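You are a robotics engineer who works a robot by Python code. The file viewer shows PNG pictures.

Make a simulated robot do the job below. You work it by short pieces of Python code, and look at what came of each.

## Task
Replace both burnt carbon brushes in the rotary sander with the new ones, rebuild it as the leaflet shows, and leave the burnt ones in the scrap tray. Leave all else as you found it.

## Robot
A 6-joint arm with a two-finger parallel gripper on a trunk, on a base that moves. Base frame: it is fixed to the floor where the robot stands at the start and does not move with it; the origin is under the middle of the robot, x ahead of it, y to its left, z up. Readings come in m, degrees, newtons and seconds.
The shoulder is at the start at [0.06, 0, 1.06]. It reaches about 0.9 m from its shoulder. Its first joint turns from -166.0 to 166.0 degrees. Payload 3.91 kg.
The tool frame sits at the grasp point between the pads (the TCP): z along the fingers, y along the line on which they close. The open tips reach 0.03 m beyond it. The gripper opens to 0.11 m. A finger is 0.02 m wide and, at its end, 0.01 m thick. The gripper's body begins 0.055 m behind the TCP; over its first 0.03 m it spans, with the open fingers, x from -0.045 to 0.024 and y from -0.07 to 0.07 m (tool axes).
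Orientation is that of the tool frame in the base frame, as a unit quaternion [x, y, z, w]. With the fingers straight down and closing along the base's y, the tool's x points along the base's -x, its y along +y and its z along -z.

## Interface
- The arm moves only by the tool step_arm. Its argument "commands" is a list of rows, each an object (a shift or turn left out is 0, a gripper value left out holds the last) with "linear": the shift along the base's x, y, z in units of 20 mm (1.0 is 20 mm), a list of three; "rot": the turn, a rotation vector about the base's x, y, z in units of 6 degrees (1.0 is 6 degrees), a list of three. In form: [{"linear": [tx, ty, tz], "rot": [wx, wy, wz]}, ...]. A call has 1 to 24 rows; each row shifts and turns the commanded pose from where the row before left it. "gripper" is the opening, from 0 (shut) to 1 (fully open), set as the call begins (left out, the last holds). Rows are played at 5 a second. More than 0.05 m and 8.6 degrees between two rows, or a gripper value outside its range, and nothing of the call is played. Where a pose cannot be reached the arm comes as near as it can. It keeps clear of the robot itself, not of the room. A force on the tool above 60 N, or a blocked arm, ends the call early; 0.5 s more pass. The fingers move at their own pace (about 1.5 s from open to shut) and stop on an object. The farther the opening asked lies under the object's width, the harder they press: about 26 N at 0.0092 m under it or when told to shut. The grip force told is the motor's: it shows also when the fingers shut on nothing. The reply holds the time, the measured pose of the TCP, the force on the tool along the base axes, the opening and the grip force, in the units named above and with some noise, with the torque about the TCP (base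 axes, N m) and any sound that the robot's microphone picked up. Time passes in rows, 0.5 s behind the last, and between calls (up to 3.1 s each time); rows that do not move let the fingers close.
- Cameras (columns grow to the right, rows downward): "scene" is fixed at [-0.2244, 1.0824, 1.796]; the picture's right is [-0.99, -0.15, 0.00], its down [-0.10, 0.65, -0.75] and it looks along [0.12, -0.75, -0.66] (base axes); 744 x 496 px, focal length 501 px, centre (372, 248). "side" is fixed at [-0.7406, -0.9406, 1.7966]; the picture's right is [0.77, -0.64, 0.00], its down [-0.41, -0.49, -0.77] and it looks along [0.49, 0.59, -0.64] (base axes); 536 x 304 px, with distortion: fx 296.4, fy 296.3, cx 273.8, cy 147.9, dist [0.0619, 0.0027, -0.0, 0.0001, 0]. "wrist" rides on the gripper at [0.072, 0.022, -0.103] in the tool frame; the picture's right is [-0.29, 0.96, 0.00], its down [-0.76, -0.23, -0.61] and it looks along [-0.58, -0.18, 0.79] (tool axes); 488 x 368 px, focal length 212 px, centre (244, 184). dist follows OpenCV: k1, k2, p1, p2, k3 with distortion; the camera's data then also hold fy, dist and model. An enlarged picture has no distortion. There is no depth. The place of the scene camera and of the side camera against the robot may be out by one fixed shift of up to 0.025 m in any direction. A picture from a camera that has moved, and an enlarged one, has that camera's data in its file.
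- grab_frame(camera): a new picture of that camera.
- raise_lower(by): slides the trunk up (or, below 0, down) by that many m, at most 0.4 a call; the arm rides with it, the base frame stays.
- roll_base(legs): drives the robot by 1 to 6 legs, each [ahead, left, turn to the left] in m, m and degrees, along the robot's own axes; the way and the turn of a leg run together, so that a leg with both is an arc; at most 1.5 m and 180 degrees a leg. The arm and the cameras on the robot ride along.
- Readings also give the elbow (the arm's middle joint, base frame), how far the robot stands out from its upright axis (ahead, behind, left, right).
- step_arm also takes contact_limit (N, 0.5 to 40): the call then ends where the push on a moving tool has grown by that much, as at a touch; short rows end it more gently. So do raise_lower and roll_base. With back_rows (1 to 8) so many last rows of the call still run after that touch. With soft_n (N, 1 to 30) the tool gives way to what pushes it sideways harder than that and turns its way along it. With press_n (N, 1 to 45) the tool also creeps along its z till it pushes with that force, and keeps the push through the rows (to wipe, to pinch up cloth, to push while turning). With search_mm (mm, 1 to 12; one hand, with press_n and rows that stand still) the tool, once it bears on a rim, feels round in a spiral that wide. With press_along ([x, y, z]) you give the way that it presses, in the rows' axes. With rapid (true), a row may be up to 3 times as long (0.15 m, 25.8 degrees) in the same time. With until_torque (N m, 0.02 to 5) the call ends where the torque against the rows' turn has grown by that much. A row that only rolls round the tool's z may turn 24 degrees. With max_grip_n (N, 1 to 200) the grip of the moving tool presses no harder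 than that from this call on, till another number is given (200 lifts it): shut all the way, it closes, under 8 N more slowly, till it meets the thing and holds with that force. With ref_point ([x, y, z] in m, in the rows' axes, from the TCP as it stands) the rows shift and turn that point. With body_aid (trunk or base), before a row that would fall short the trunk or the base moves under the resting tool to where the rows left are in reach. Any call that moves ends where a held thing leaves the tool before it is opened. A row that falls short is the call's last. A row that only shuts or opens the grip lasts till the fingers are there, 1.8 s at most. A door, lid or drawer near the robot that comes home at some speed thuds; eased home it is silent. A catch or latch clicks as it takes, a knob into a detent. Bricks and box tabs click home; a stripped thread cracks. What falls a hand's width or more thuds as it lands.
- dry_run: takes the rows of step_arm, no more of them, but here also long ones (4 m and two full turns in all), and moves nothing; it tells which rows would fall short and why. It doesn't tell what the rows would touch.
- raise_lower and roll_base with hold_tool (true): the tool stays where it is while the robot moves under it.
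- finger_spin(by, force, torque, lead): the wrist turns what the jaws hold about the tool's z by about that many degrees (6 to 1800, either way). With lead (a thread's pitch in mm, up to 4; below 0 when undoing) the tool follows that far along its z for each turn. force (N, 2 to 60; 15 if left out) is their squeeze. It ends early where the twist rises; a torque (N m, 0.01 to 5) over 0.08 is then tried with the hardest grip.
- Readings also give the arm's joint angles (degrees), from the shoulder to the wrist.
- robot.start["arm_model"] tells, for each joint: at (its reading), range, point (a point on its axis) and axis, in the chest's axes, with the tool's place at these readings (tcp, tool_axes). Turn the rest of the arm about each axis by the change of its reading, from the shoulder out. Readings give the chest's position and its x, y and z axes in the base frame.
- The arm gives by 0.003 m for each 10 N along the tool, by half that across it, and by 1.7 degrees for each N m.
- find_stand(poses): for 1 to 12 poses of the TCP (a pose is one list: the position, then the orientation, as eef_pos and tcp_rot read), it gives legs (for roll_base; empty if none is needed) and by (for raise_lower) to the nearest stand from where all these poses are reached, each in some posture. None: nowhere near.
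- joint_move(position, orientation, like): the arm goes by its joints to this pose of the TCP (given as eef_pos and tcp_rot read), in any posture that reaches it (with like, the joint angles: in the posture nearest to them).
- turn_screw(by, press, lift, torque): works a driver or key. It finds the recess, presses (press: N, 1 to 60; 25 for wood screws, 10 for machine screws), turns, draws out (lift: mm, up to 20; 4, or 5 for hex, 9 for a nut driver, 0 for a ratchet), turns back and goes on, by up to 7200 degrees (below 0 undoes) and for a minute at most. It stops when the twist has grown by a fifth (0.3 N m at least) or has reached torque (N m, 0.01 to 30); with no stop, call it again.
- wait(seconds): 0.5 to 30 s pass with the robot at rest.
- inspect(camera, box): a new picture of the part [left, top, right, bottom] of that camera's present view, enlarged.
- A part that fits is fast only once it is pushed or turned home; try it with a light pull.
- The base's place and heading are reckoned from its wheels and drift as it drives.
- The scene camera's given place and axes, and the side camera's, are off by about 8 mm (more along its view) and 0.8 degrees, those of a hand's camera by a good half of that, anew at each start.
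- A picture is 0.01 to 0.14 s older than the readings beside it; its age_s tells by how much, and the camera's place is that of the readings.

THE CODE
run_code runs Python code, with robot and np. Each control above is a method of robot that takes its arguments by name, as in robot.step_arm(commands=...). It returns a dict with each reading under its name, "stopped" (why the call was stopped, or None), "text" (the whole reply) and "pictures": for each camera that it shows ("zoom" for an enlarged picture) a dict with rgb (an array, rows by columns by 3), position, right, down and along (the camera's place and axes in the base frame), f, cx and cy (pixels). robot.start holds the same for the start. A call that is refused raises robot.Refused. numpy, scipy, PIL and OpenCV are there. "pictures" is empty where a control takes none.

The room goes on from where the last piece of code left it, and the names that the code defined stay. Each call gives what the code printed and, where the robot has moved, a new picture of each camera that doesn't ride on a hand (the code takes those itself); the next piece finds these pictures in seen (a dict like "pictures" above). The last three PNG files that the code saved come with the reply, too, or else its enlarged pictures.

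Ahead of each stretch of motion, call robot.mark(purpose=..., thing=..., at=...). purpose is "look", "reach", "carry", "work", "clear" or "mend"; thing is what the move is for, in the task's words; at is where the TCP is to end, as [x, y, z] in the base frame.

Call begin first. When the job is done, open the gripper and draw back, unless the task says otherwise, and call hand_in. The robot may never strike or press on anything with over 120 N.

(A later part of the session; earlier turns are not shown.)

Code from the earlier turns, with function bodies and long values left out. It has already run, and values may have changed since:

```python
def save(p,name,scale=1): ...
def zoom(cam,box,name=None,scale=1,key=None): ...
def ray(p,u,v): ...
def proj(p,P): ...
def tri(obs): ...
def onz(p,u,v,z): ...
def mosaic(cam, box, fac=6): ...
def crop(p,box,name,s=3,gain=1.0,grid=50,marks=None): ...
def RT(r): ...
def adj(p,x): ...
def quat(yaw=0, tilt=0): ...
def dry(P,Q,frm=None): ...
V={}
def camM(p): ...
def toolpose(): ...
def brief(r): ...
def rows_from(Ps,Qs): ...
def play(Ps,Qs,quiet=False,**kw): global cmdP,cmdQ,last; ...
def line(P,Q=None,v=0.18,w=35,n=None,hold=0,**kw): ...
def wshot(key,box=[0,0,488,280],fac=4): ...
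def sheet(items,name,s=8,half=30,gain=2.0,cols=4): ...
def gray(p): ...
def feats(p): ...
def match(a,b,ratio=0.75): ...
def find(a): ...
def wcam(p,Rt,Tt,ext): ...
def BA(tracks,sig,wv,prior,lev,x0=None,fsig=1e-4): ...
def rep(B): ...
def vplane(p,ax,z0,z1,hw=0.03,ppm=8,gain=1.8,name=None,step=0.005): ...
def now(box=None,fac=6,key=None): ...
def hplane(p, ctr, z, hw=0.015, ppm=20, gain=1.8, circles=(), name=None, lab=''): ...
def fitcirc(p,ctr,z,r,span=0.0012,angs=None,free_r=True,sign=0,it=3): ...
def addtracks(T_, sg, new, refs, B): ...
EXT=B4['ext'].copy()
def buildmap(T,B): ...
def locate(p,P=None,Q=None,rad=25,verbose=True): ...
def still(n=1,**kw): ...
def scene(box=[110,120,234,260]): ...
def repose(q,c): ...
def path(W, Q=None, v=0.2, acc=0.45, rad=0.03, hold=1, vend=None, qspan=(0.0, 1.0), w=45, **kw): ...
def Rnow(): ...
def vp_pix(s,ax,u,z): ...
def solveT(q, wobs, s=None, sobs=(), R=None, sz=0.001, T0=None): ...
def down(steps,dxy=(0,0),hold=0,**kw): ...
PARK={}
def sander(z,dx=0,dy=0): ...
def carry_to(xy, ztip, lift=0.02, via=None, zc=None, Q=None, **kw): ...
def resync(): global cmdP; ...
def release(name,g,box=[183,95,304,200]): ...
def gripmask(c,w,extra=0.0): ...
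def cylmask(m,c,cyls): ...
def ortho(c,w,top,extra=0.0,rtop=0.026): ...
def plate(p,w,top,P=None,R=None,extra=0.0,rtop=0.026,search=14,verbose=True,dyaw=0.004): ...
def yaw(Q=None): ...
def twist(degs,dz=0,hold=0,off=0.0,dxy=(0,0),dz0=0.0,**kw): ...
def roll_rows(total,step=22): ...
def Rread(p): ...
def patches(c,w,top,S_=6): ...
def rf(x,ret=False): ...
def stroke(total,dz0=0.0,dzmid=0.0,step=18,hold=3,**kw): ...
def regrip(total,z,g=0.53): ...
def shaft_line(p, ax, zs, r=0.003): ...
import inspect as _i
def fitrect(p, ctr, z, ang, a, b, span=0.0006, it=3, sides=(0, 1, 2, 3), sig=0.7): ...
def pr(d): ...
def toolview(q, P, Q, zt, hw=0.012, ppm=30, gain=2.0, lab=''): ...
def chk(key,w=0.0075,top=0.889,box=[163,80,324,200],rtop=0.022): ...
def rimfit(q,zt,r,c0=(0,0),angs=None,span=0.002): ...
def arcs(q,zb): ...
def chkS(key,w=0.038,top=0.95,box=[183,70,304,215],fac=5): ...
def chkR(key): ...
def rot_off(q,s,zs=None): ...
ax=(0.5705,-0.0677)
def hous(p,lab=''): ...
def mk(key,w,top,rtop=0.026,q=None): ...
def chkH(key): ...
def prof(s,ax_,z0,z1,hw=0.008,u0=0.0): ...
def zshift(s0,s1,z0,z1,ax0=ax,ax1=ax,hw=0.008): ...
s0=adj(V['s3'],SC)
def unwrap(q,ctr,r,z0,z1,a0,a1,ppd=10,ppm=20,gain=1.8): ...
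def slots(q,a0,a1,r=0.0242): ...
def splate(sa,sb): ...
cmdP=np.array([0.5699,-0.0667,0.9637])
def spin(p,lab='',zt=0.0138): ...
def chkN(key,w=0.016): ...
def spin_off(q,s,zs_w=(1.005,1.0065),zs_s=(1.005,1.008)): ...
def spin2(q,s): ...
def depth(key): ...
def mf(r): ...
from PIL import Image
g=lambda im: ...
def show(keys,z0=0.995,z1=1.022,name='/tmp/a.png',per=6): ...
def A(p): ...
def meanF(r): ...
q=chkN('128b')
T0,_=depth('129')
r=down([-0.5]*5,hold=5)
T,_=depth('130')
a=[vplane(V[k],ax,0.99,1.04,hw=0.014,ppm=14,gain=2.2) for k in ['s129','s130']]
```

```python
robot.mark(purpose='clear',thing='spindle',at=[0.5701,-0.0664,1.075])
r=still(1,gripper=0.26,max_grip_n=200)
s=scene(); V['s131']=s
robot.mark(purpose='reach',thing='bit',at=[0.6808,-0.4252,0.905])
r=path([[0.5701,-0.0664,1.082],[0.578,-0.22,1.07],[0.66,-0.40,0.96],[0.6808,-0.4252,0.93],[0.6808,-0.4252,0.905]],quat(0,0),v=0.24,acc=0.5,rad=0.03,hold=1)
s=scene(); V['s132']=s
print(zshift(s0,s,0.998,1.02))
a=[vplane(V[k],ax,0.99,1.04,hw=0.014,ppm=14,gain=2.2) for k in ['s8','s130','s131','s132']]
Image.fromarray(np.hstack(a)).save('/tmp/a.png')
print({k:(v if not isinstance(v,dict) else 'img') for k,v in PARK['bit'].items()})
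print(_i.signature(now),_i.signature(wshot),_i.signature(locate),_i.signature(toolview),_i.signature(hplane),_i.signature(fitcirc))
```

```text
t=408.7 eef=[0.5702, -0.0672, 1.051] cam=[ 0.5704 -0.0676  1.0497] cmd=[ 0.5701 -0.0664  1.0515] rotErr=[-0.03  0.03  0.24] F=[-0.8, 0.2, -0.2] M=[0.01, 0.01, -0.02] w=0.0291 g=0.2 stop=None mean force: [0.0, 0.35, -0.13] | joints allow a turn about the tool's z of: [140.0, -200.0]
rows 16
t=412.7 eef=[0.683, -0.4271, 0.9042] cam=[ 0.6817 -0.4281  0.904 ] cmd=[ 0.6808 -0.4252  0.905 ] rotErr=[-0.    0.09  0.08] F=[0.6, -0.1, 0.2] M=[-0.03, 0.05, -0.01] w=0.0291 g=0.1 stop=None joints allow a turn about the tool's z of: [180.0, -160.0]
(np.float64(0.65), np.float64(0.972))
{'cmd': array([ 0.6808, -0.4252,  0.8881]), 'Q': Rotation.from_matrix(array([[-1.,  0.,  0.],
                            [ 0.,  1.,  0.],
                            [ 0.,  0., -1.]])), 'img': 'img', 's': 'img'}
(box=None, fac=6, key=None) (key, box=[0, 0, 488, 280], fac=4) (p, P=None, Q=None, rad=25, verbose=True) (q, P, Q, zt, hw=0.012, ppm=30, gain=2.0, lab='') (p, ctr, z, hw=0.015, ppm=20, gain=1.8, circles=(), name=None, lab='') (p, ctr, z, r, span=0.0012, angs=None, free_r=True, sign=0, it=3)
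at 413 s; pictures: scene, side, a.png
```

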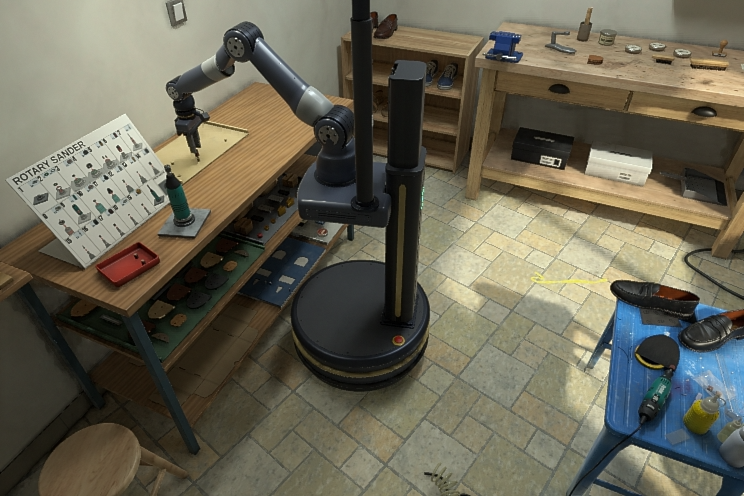

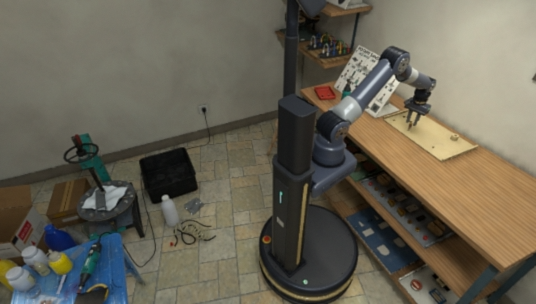

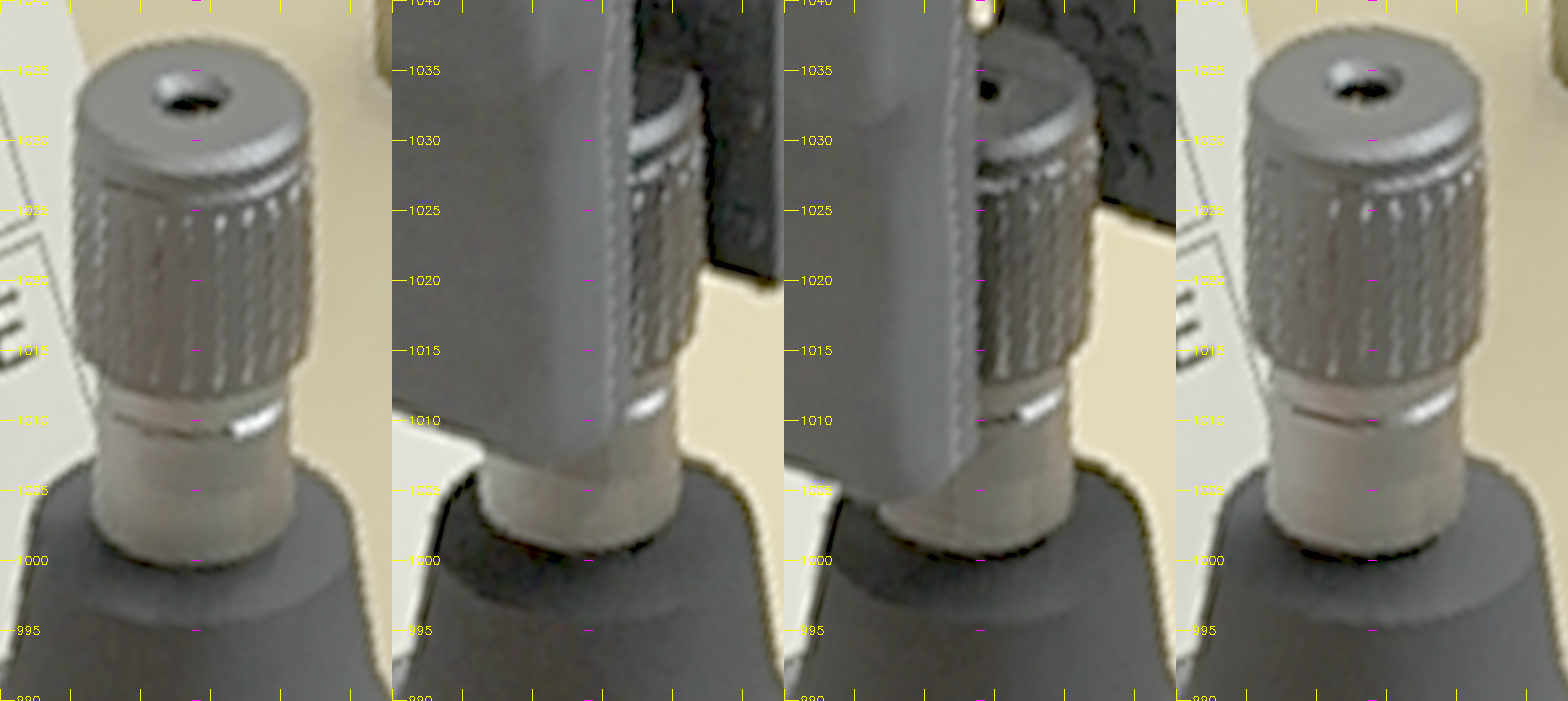

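```python
p=wshot('v133')
L=locate(p)
print(L if not isinstance(L,dict) else {k:(v if np.size(v)<10 else '...') for k,v in L.items()})
q=now(box=[195,80,285,170],fac=6,key='q133')
print(type(q), q['rgb'].shape if isinstance(q,dict) else len(q))
Image.fromarray(g(V['q133']['rgb'])).resize((1080,1080),Image.BICUBIC).save('/tmp/a.png')
sb=scene([170,110,230,180]); V['sb133']=sb
Image.fromarray(vplane(sb,(0.6827,-0.4291),0.825,0.895,hw=0.025,ppm=12,gain=1.8)).save('/tmp/b.png')
```

```text
located [ 682.44 -426.33  904.56] dev mm [ 1.64 -1.13 -0.44] deg [ 0.02 -0.02 -0.03] inl 1 / 4 sd [0.37 0.48 0.16]
{'f': 848.8, 'cx': 976.0, 'cy': 736.0, 'rgb': '...', 'position': array([ 0.6129, -0.4016,  1.0013]), 'right': array([ 0.2881,  0.9576, -0.0056]), 'down': array([ 0.7595, -0.2249,  0.6104]), 'along': array([ 0.5833, -0.1801, -0.792 ]), 'Rt': array([[-1.    ,  0.0005,  0.0004],
       [ 0.0005,  1.    ,  0.0003],
       [-0.0004,  0.0003, -1.    ]]), 'Tt': array([ 0.6824, -0.4263,  0.9046])}
<class 'dict'> (540, 540, 3)
at 413 s; pictures: a.png, b.png
```

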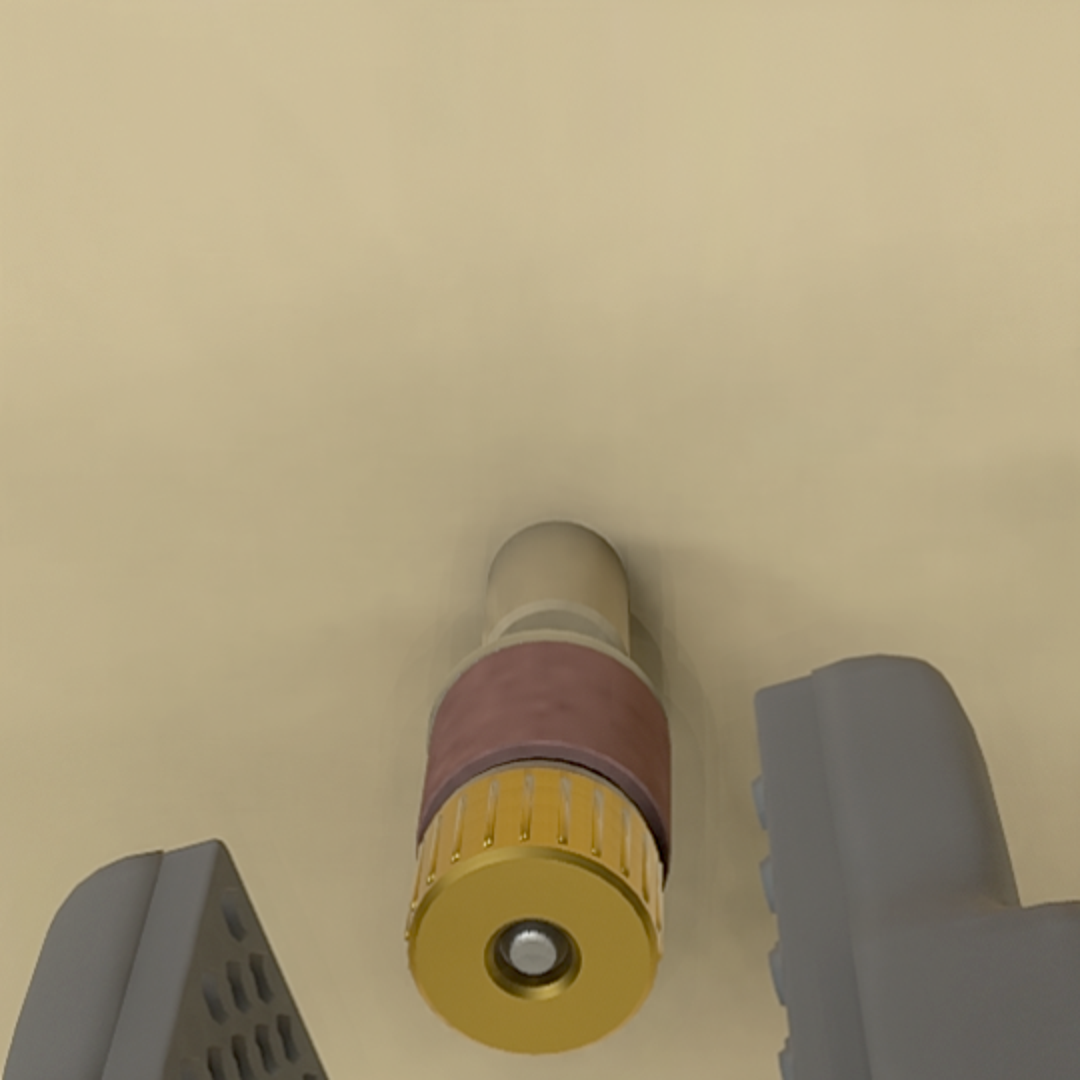

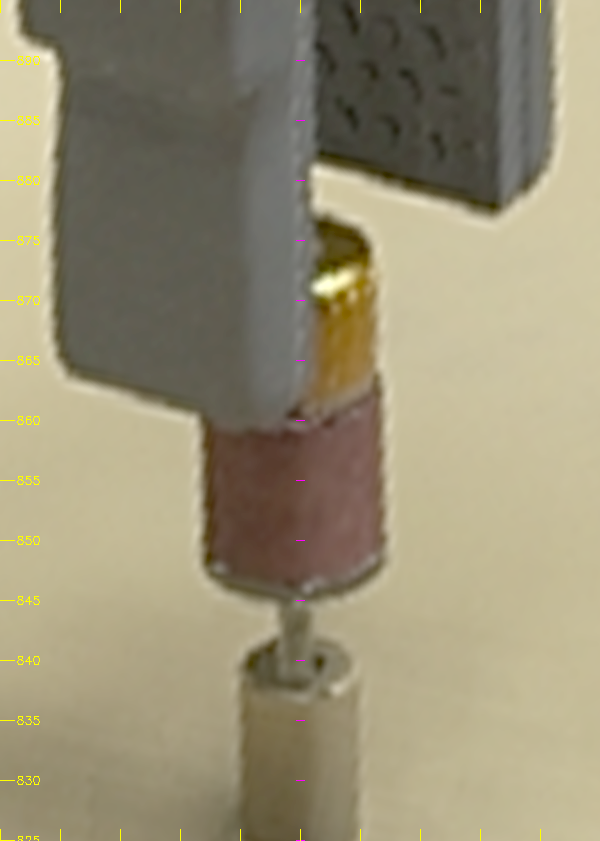

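```python
print(EXT)
im,cam=toolview(V['q133'],0,0,0.0315,hw=0.012,ppm=30)
print({k:(v if np.size(v)<10 else '...') for k,v in cam.items()})
Image.fromarray(im).save('/tmp/a.png')
```

```text
[-0.0025  0.0028  0.0062  0.0085 -0.0024 -0.0033]
{'f': 1273.1999999999998, 'cx': 294.0, 'cy': 624.0, 'rgb': '...', 'position': array([-0.0695,  0.0248,  0.0968]), 'right': array([ 0.2876,  0.9577, -0.0061]), 'down': array([ 0.7598, -0.2243,  0.6102]), 'along': array([ 0.5831, -0.1801, -0.7922])}
at 413 s; pictures: a.png
```

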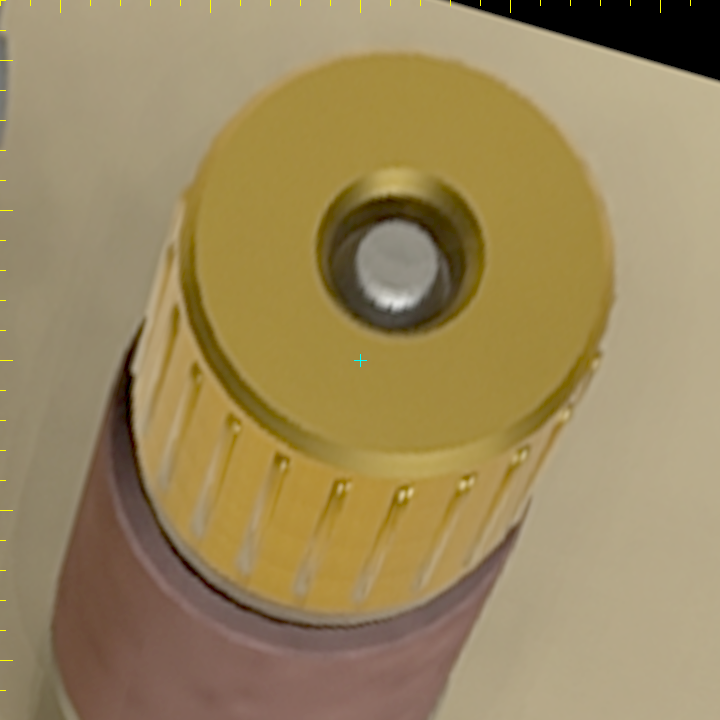

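```python
im7,cam7=toolview(V['v7'],0,0,0.0152,hw=0.012,ppm=30)
print('in hand earlier',fitcirc(cam7,(0.0005,0.0),-0.0152,0.0027,span=0.0007))
for zt in (0.029,0.030,0.031,0.032):
    c0=(0.0036+(zt-0.0315)*0.54,-0.0014-(zt-0.0315)*0.2)
    print(zt,fitcirc(cam,c0,-zt,0.0028,span=0.0005))
ps=PARK['bit']['s']
sb0=robot.start['pictures'] if False else None
Image.fromarray(np.hstack([im7,im])).save('/tmp/a.png')
Image.fromarray(vplane(V['s132'],(0.6827,-0.4291),0.825,0.895,hw=0.025,ppm=12,gain=1.8)).save('/tmp/b.png')
```

```text
in hand earlier (array([ 0.0006, -0.0001,  0.0028]), 0.019975113496056393)
0.029 (array([ 0.0022, -0.0008,  0.0028]), 0.03159010124740126)
0.03 (array([ 0.0027, -0.001 ,  0.0028]), 0.03146540067686149)
0.031 (array([ 0.0033, -0.0013,  0.0028]), 0.03323491758944129)
0.032 (array([ 0.0039, -0.0015,  0.0028]), 0.034057740443901946)
at 413 s; pictures: a.png, b.png
```

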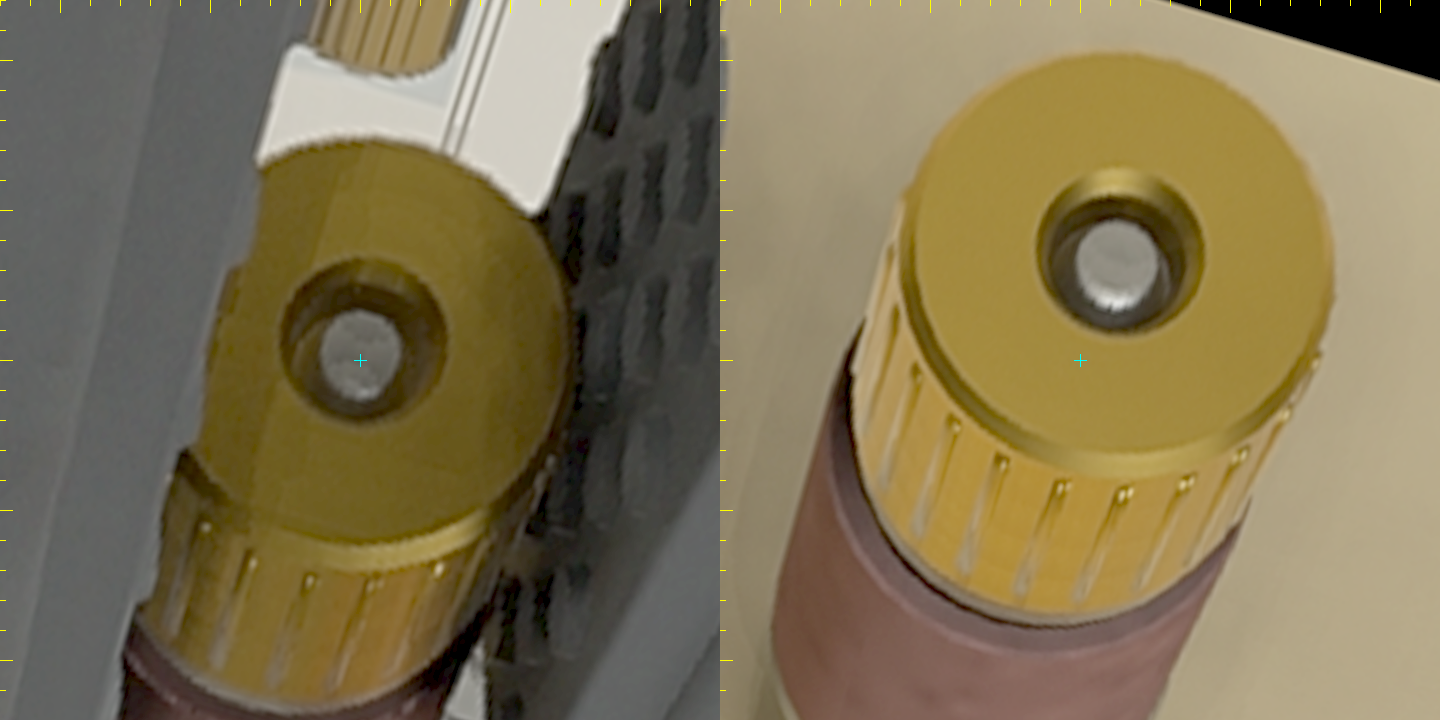

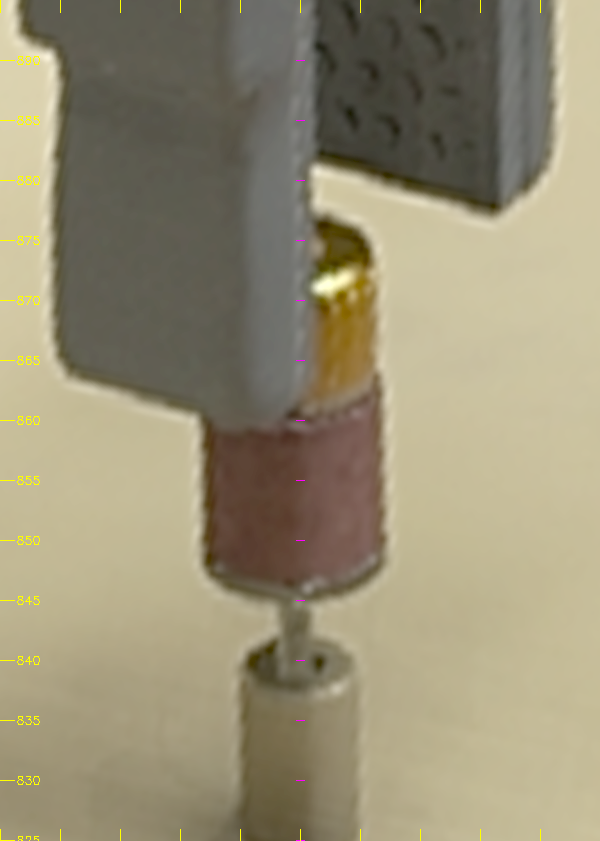

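```python
def bitfit(cam,zt,c0):
    top,_=fitcirc(cam,c0,-zt,0.0028,span=0.0006)
    return top
cam6=toolview(V['v6'],0,0,0.005)[1]
for name,c,zt,c0 in [('then',cam7,0.0152,(0.0006,-0.0001)),('now',cam,0.0315,(0.0036,-0.0014))]:
    top=bitfit(c,zt,c0)
    ims=hplane(c,(0,0),-(zt+0.0245),0.012,30,2.0)
    out=[]
    for dx in ((0,0),(-0.0008,0.0006)):
        f=fitcirc(c,(top[0]+dx[0],top[1]+dx[1]),-(zt+0.0245),0.0075,span=0.0006,angs=np.arange(110,215,3),free_r=False)
        out.append((np.round((f[0][:2]-top[:2])*1000,2),round(f[1],3)))
    print(name,np.round(top*1000,2),out)
    Image.fromarray(ims).save('/tmp/%s.png'%name)
```

```text
then [ 0.61 -0.12  2.8 ] [(array([-0.71,  0.2 ]), 0.025), (array([-0.72,  0.21]), 0.028)]
now [ 3.58 -1.36  2.82] [(array([-0.19, -0.84]), 0.095), (array([-1.23,  0.95]), 0.056)]
at 413 s; pictures: then.png, now.png
```

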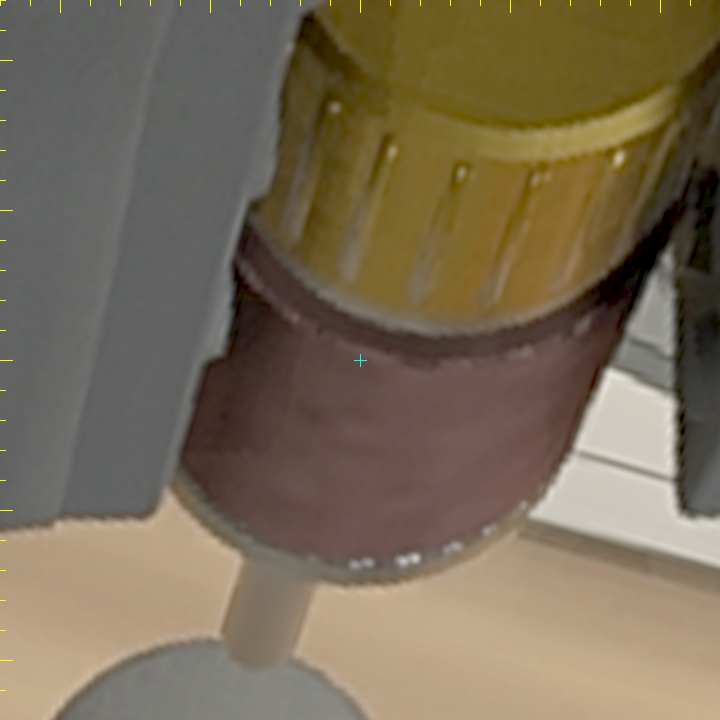

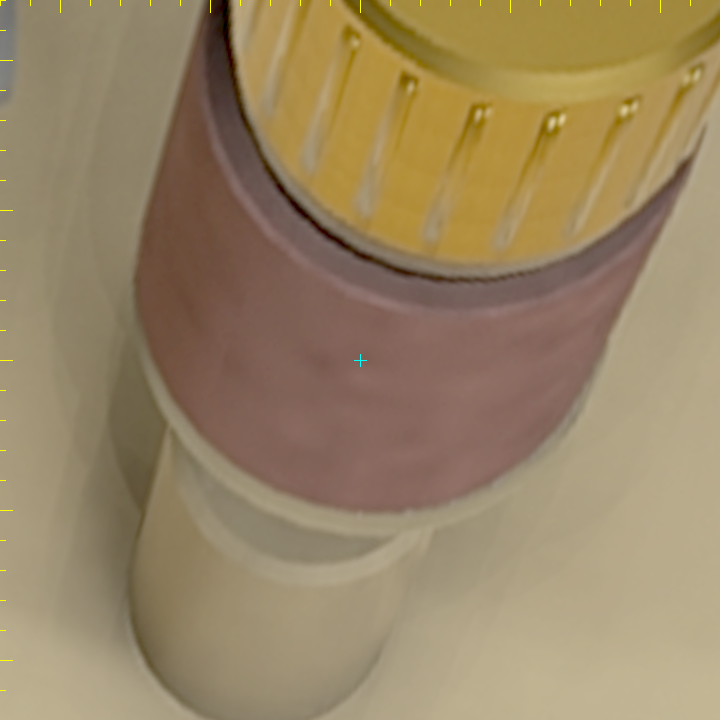

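```python
robot.mark(purpose='reach',thing='bit',at=[0.6848,-0.4249,0.8805])
r=line([0.6848,-0.4251,0.8805],quat(0,-3.2),n=5,hold=1)
q=now(box=[195,100,285,190],fac=6,key='q134')
im,cam=toolview(V['q134'],0,0,0.007,hw=0.012,ppm=30)
print(np.round(fitcirc(cam,(0,-0.0015),-0.007,0.0028,span=0.0015)[0]*1000,2))
Image.fromarray(np.hstack([im,hplane(cam,(0,0),-0.0315,0.012,30,2.0)])).save('/tmp/a.png')
```

```text
t=414.1 eef=[0.6853, -0.4268, 0.8796] cam=[ 0.6833 -0.427   0.8798] cmd=[ 0.6848 -0.4251  0.8805] rotErr=[ 0.01 -0.03  0.14] F=[0.0, -0.1, 0.4] M=[0.03, 0.0, 0.03] w=0.0291 g=0.0 stop=None joints allow a turn about the tool's z of: [180.0, -160.0]
[ 0.93 -1.8   2.06]
at 414 s; pictures: scene, side, a.png
```

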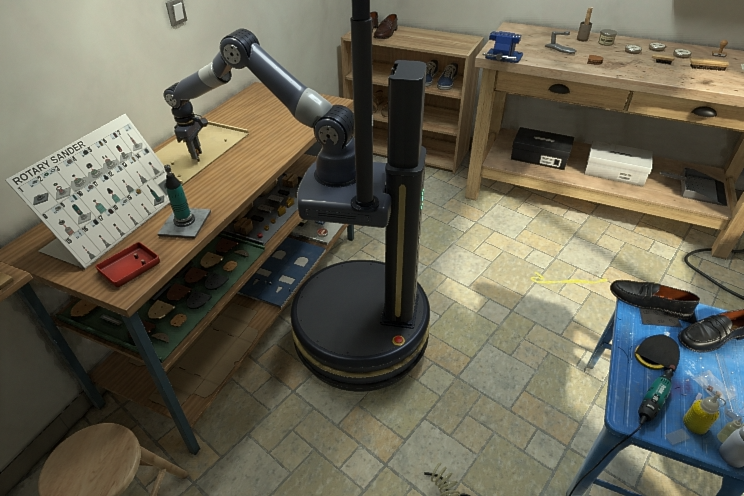

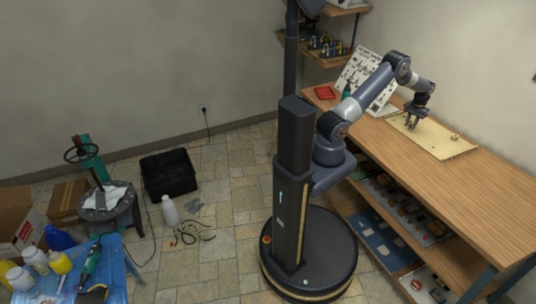

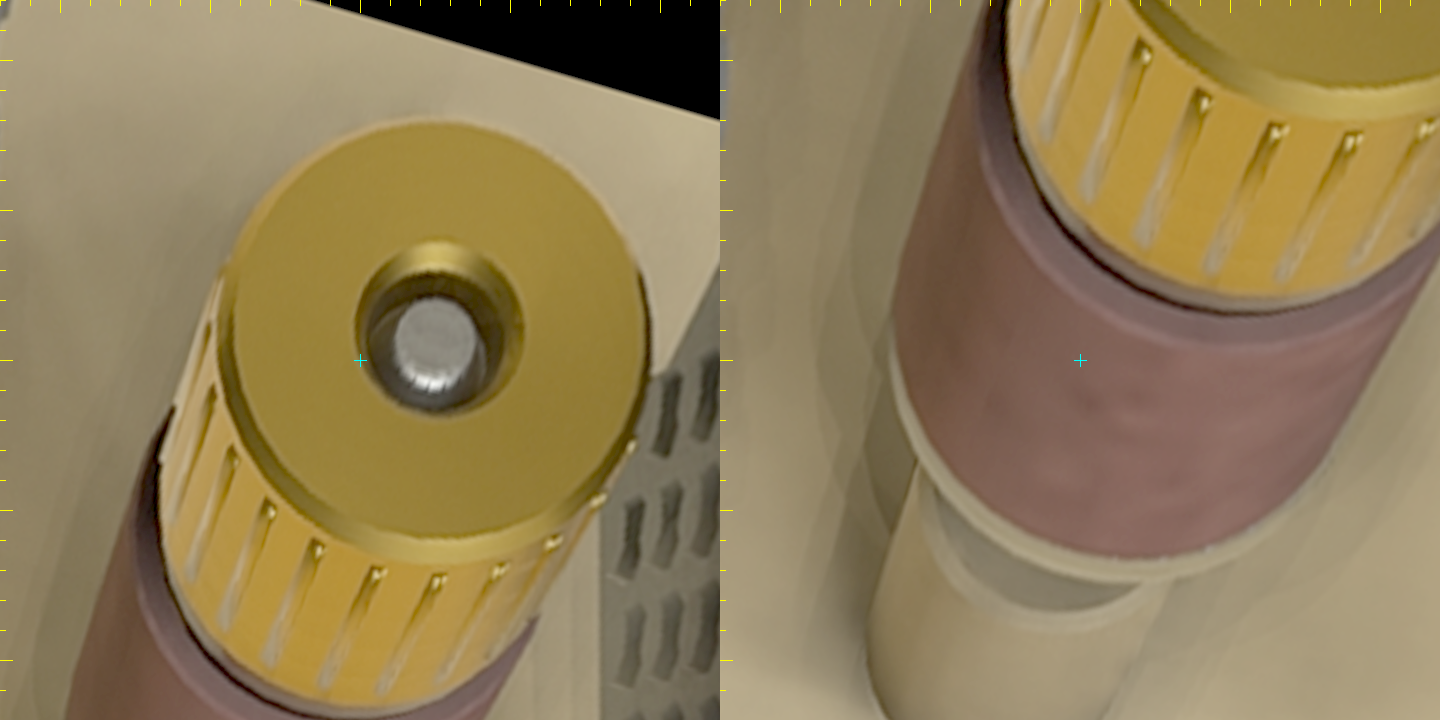

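```python
r=down([0],dxy=(0.0003,-0.0007),hold=3,gripper=0.0,max_grip_n=200)
assert 0.012<r['width']<0.017
robot.mark(purpose='carry',thing='bit',at=[0.5694,-0.0670,1.0975])
r=path([[0.6865,-0.4258,0.906],[0.682,-0.415,0.97],[0.578,-0.22,1.11],[0.5694,-0.0670,1.128],[0.5694,-0.0670,1.0975]],quat(0,0),v=0.22,acc=0.4,rad=0.025,hold=2,qspan=(0.12,0.7))
print(depth('135'))
q=now(box=[195,80,295,190],fac=6,key='q135')
im,cam=toolview(V['q135'],0,0,0.007,hw=0.012,ppm=30)
Image.fromarray(g(V['q135']['rgb'])).resize((1000,1100),Image.BICUBIC).save('/tmp/b.png')
s=scene([150,140,190,190]); V['s135']=s
Image.fromarray(vplane(s,ax,0.995,1.075,hw=0.018,ppm=13,gain=2.2)).save('/tmp/a.png')
```

```text
t=415.4 eef=[0.6852, -0.427, 0.8798] cam=[ 0.6832 -0.4271  0.88  ] cmd=[ 0.6851 -0.4258  0.8805] rotErr=[-0.04  0.03  0.14] F=[-0.2, -0.7, -0.5] M=[-0.01, -0.04, -0.02] w=0.0146 g=26.1 stop=None mean force: [-0.12, -0.46, 0.02] | joints allow a turn about the tool's z of: [180.0, -160.0]
rows 22
t=420.5 eef=[0.5712, -0.0684, 1.0957] cam=[ 0.5689 -0.069   1.0946] cmd=[ 0.5694 -0.067   1.0975] rotErr=[ 0.08 -0.03  0.11] F=[-0.4, -0.3, 0.2] M=[0.01, 0.01, 0.01] w=0.0145 g=25.6 stop=None mean force: [0.09, 0.04, -0.17] | joints allow a turn about the tool's z of: [140.0, -200.0]
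(array([ 568.5043,  -67.1849, 1094.8523]), (np.float64(-1.6), np.float64(0.171)))
at 421 s; pictures: scene, side, b.png, a.png
```

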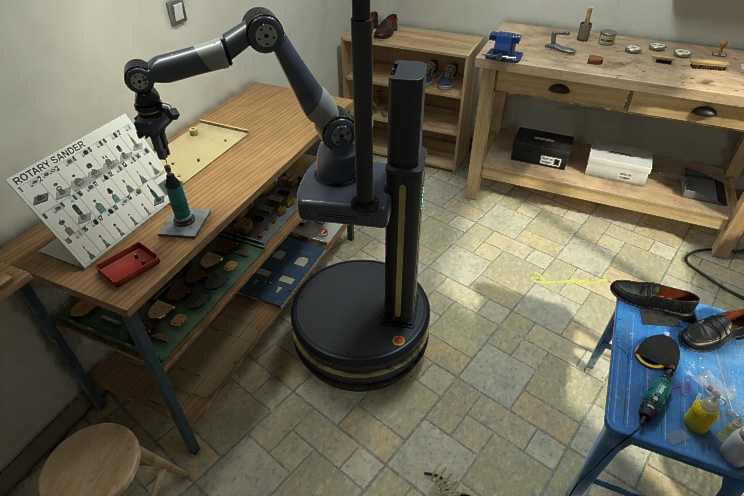

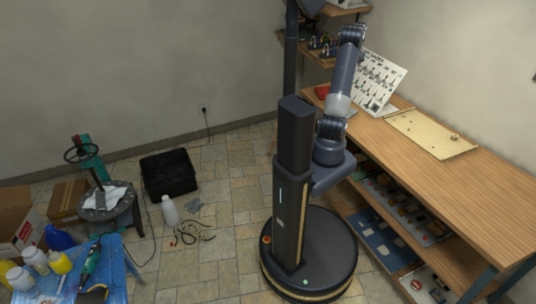

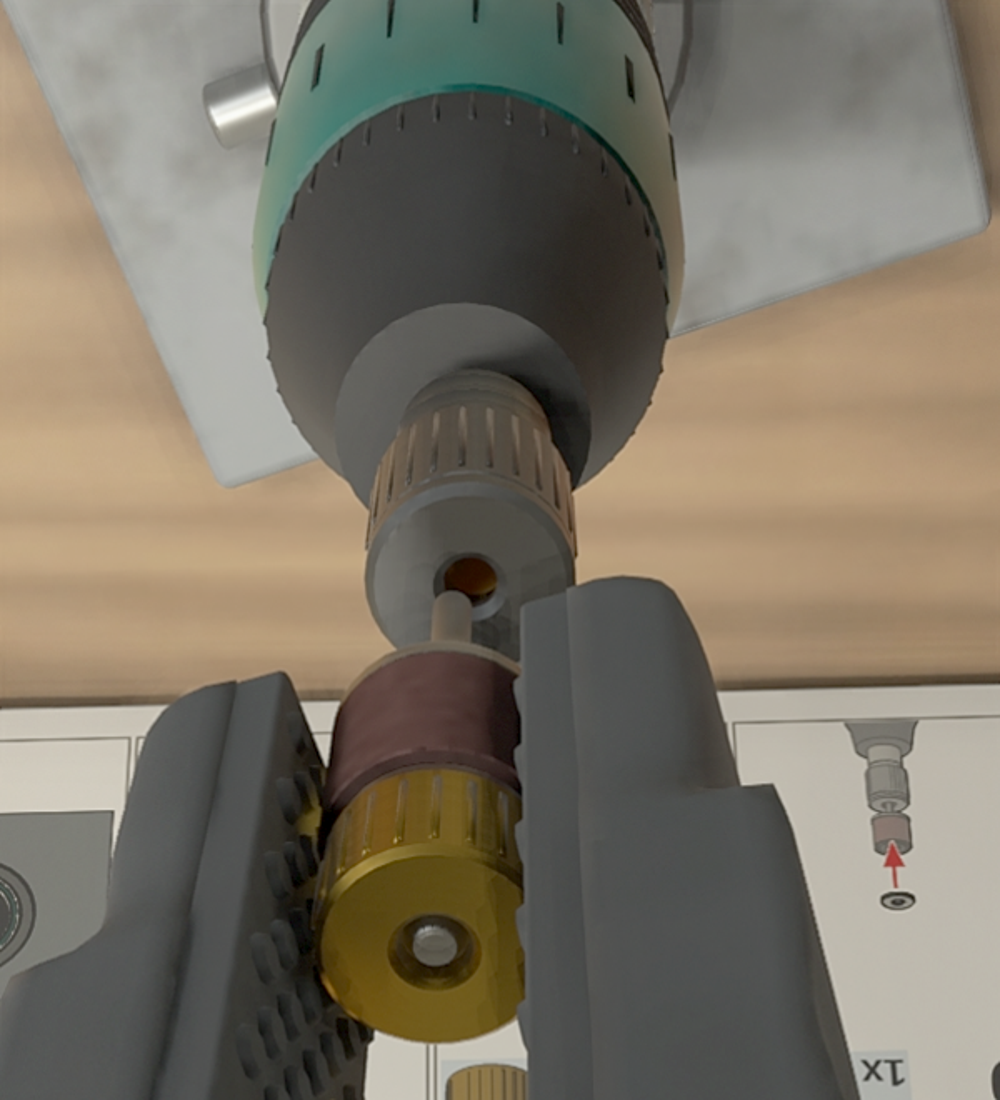

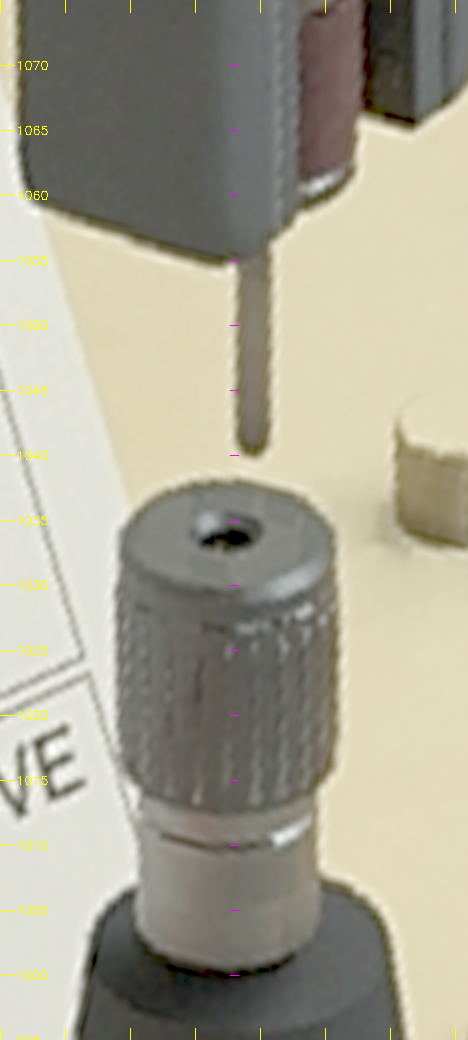

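```python
robot.mark(purpose='carry',thing='bit',at=[0.5709,-0.0664,1.0925])
r=down([1.5,2,1.5],dxy=(0.0014,0.0005),hold=2)
print(depth('136'))
q=now(box=[215,110,275,170],fac=6,key='q136')
Image.fromarray(g(V['q136']['rgb'])).resize((1080,1080),Image.BICUBIC).save('/tmp/b.png')
s=scene([150,140,190,190]); V['s136']=s
Image.fromarray(vplane(s,ax,1.02,1.06,hw=0.012,ppm=25,gain=2.2)).save('/tmp/a.png')
print(V['q136']['cx'],V['q136']['cy'],V['q136']['f'])
```

```text
t=421.6 eef=[0.5708, -0.0678, 1.0931] cam=[ 0.572  -0.0685  1.0913] cmd=[ 0.5708 -0.0665  1.0925] rotErr=[0.04 0.05 0.11] F=[-0.3, -0.2, -0.2] M=[0.02, -0.03, -0.01] w=0.0145 g=26.5 stop=None mean force: [0.51, 0.13, -0.16] | joints allow a turn about the tool's z of: [140.0, -200.0]
(array([ 570.9921,  -67.1249, 1090.5456]), (np.float64(-1.65), np.float64(0.13)))
174.0 444.0 1273.1999999999998
at 422 s; pictures: scene, side, b.png, a.png
```

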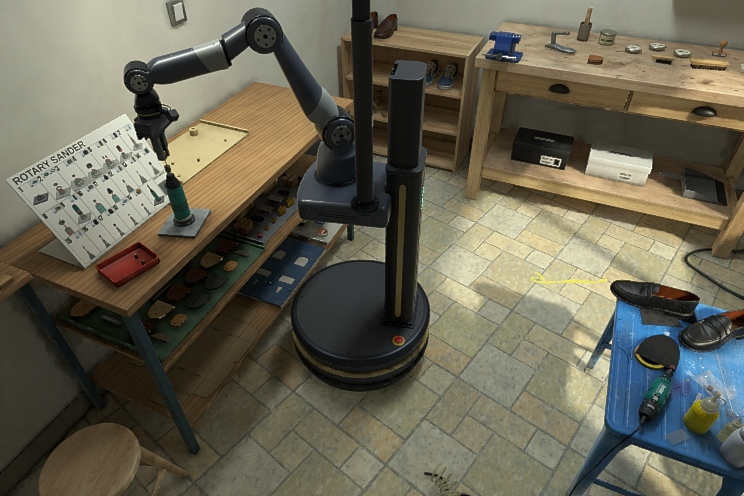

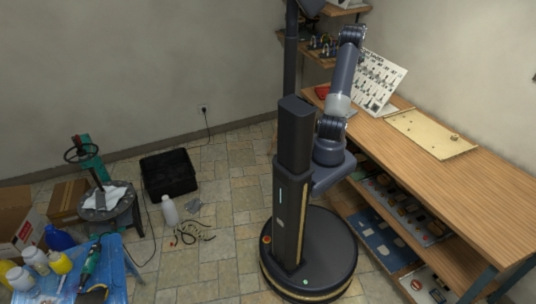

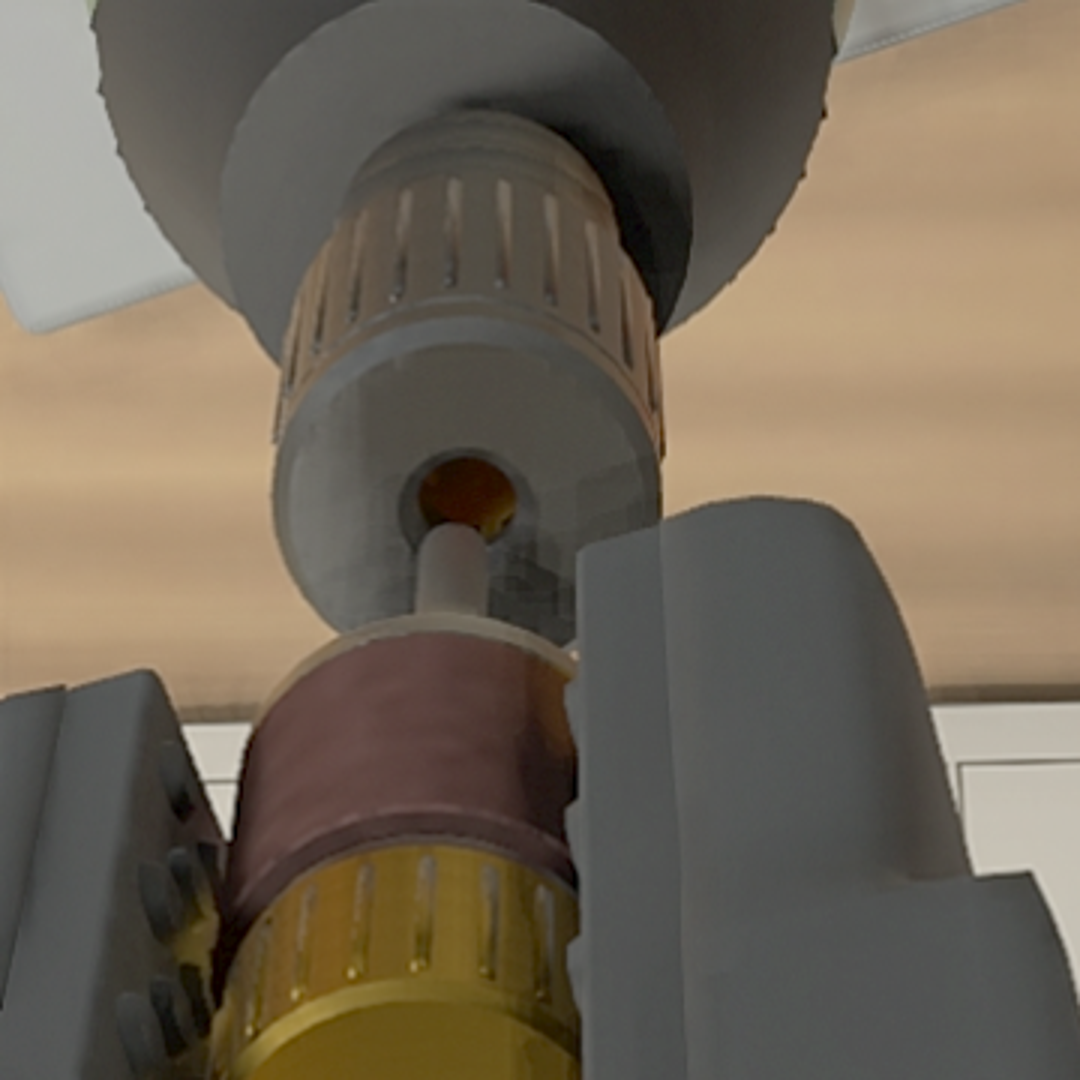

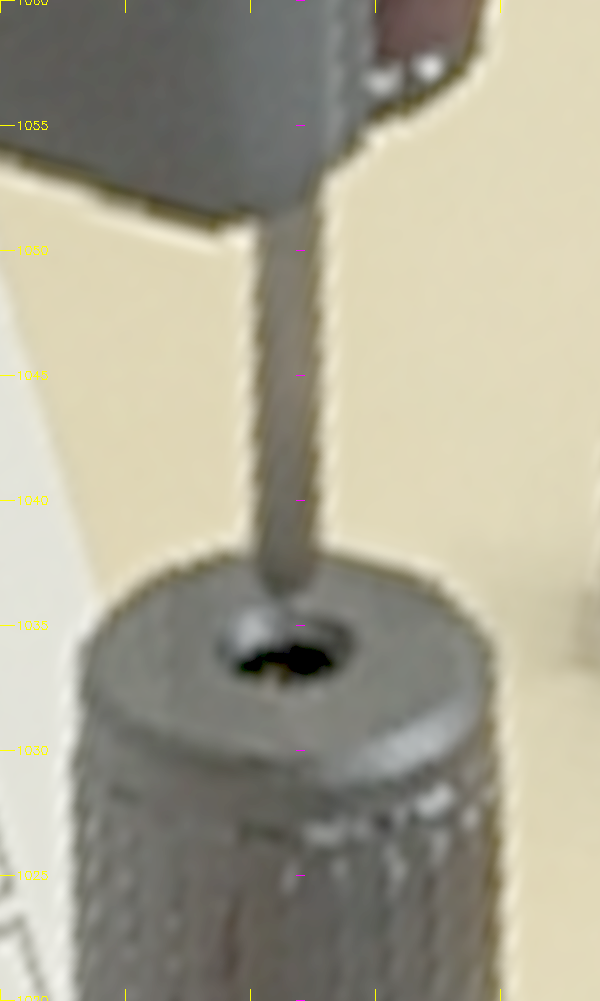

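```python
robot.mark(purpose='carry',thing='bit',at=[0.5705,-0.0662,1.077])
r=down([1.5,2,2,2.5,2.5,1.5,1,0.7,0.6,0.5,0.5],dxy=(-0.0003,0.0003),hold=4,contact_limit=2.5)
if r['stopped']: resync()
print(depth('137'))
def look(key,z0=0.995,z1=1.06):
    s=scene([150,140,190,190]); V['s'+key]=s; return s
s=look('137')
def cmpv(keys,z0=0.995,z1=1.06,ppm=13,hw=0.015,name='/tmp/a.png'):
    Image.fromarray(np.hstack([vplane(s0 if k=='s0' else V[k],ax,z0,z1,hw=hw,ppm=ppm,gain=2.2) for k in keys])).save(name)
cmpv(['s0','s136','s137'])
print('spindle',zshift(V['s136'],s,0.998,1.02))
```

```text
t=424.8 eef=[0.5692, -0.0673, 1.0758] cam=[ 0.5706 -0.0682  1.0771] cmd=[ 0.5705 -0.0662  1.0772] rotErr=[-0.02 -0.03  0.1 ] F=[0.5, -0.1, 2.2] M=[-0.04, 0.02, -0.02] w=0.0145 g=26.0 stop=None mean force: [0.17, 0.05, 0.76] | joints allow a turn about the tool's z of: [140.0, -200.0]
(array([ 569.8124,  -66.9077, 1075.3689]), (np.float64(-1.8), np.float64(0.202)))
spindle (np.float64(-0.15), np.float64(0.999))
at 425 s; pictures: scene, side, a.png
```

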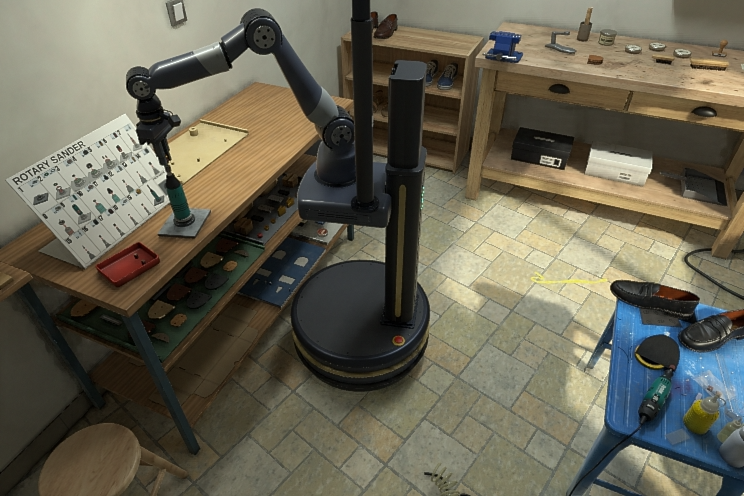

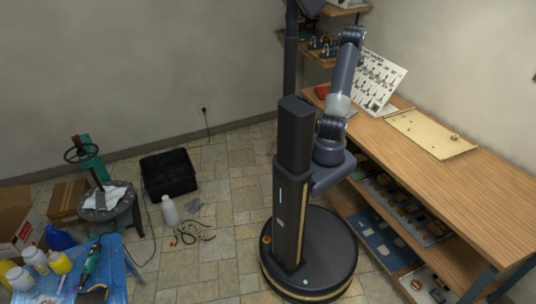

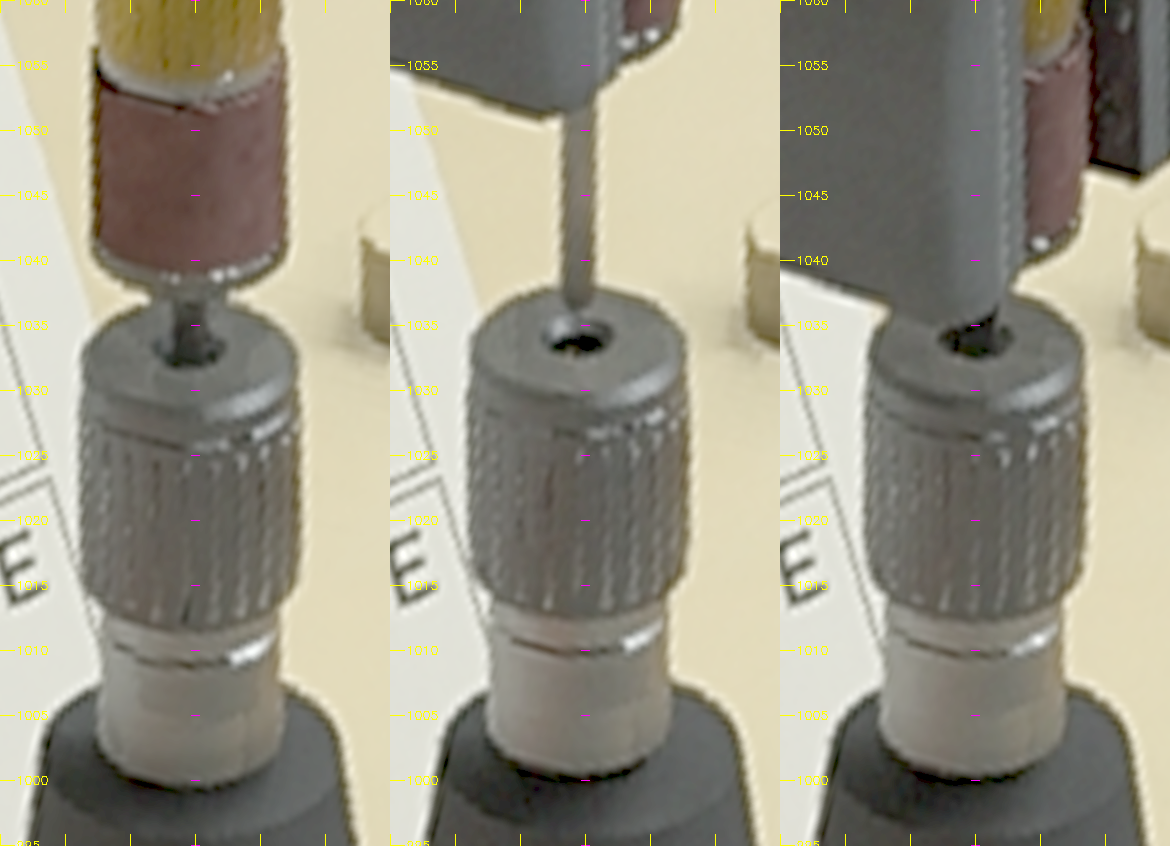

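```python
robot.mark(purpose='work',thing='bit',at=[float(cmdP[0]),float(cmdP[1]),1.074])
def bitz(sa,sb):
    # apparent rise of the bit's right edge, and of the spindle
    axb=(ax[0]-0.823*0.0065,ax[1]-0.568*0.0065)
    return zshift(sa,sb,1.038,1.046,ax0=axb,ax1=axb,hw=0.002)[0], zshift(sa,sb,1.006,1.028)[0]
ks=['s137']
for i in range(9):
    r=down([0.8],hold=4,quiet=True)
    T,_=depth('138_%d'%i); s=look('138_%d'%i); F=meanF(r); ks.append('s138_%d'%i)
    print(i,round(cmdP[2]*1000,1),np.round(T,2),F,zshift(V['s137'],s,1.006,1.028)[0],[l for l in r['text'].split('\n') if 'sound' in l or 'heard' in l])
    if F[2]>9.5: break
cmpv(['s0']+ks[::2][:4]+[ks[-1]],ppm=11,hw=0.013)
```

```text
0 1076.4 [ 569.52  -66.94 1075.11] [-0.25 -0.02  1.58] -0.05 []
1 1075.6 [ 569.53  -67.19 1074.1 ] [ 0.04 -0.31  2.39] -0.05 ['heard: snap']
2 1074.8 [ 570.2   -66.19 1072.69] [ 0.03 -0.22  1.47] -1.5 []
3 1074.0 [ 570.03  -66.29 1072.68] [-0.04  0.17  2.08] -1.6 []
4 1073.2 [ 569.73  -66.33 1072.46] [-0.26 -0.09  4.1 ] -1.55 []
5 1072.4 [ 569.89  -66.45 1072.51] [-0.09 -0.06  5.97] -1.55 []
6 1071.6 [ 569.85  -66.41 1072.57] [-0.17  0.22  6.2 ] -1.55 []
7 1070.8 [ 569.79  -66.39 1072.45] [0.05 0.22 8.62] -1.6 []
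8 1070.0 [ 569.71  -66.33 1072.41] [0.04 0.12 8.27] -1.6 []
at 435 s; pictures: scene, side, a.png
```

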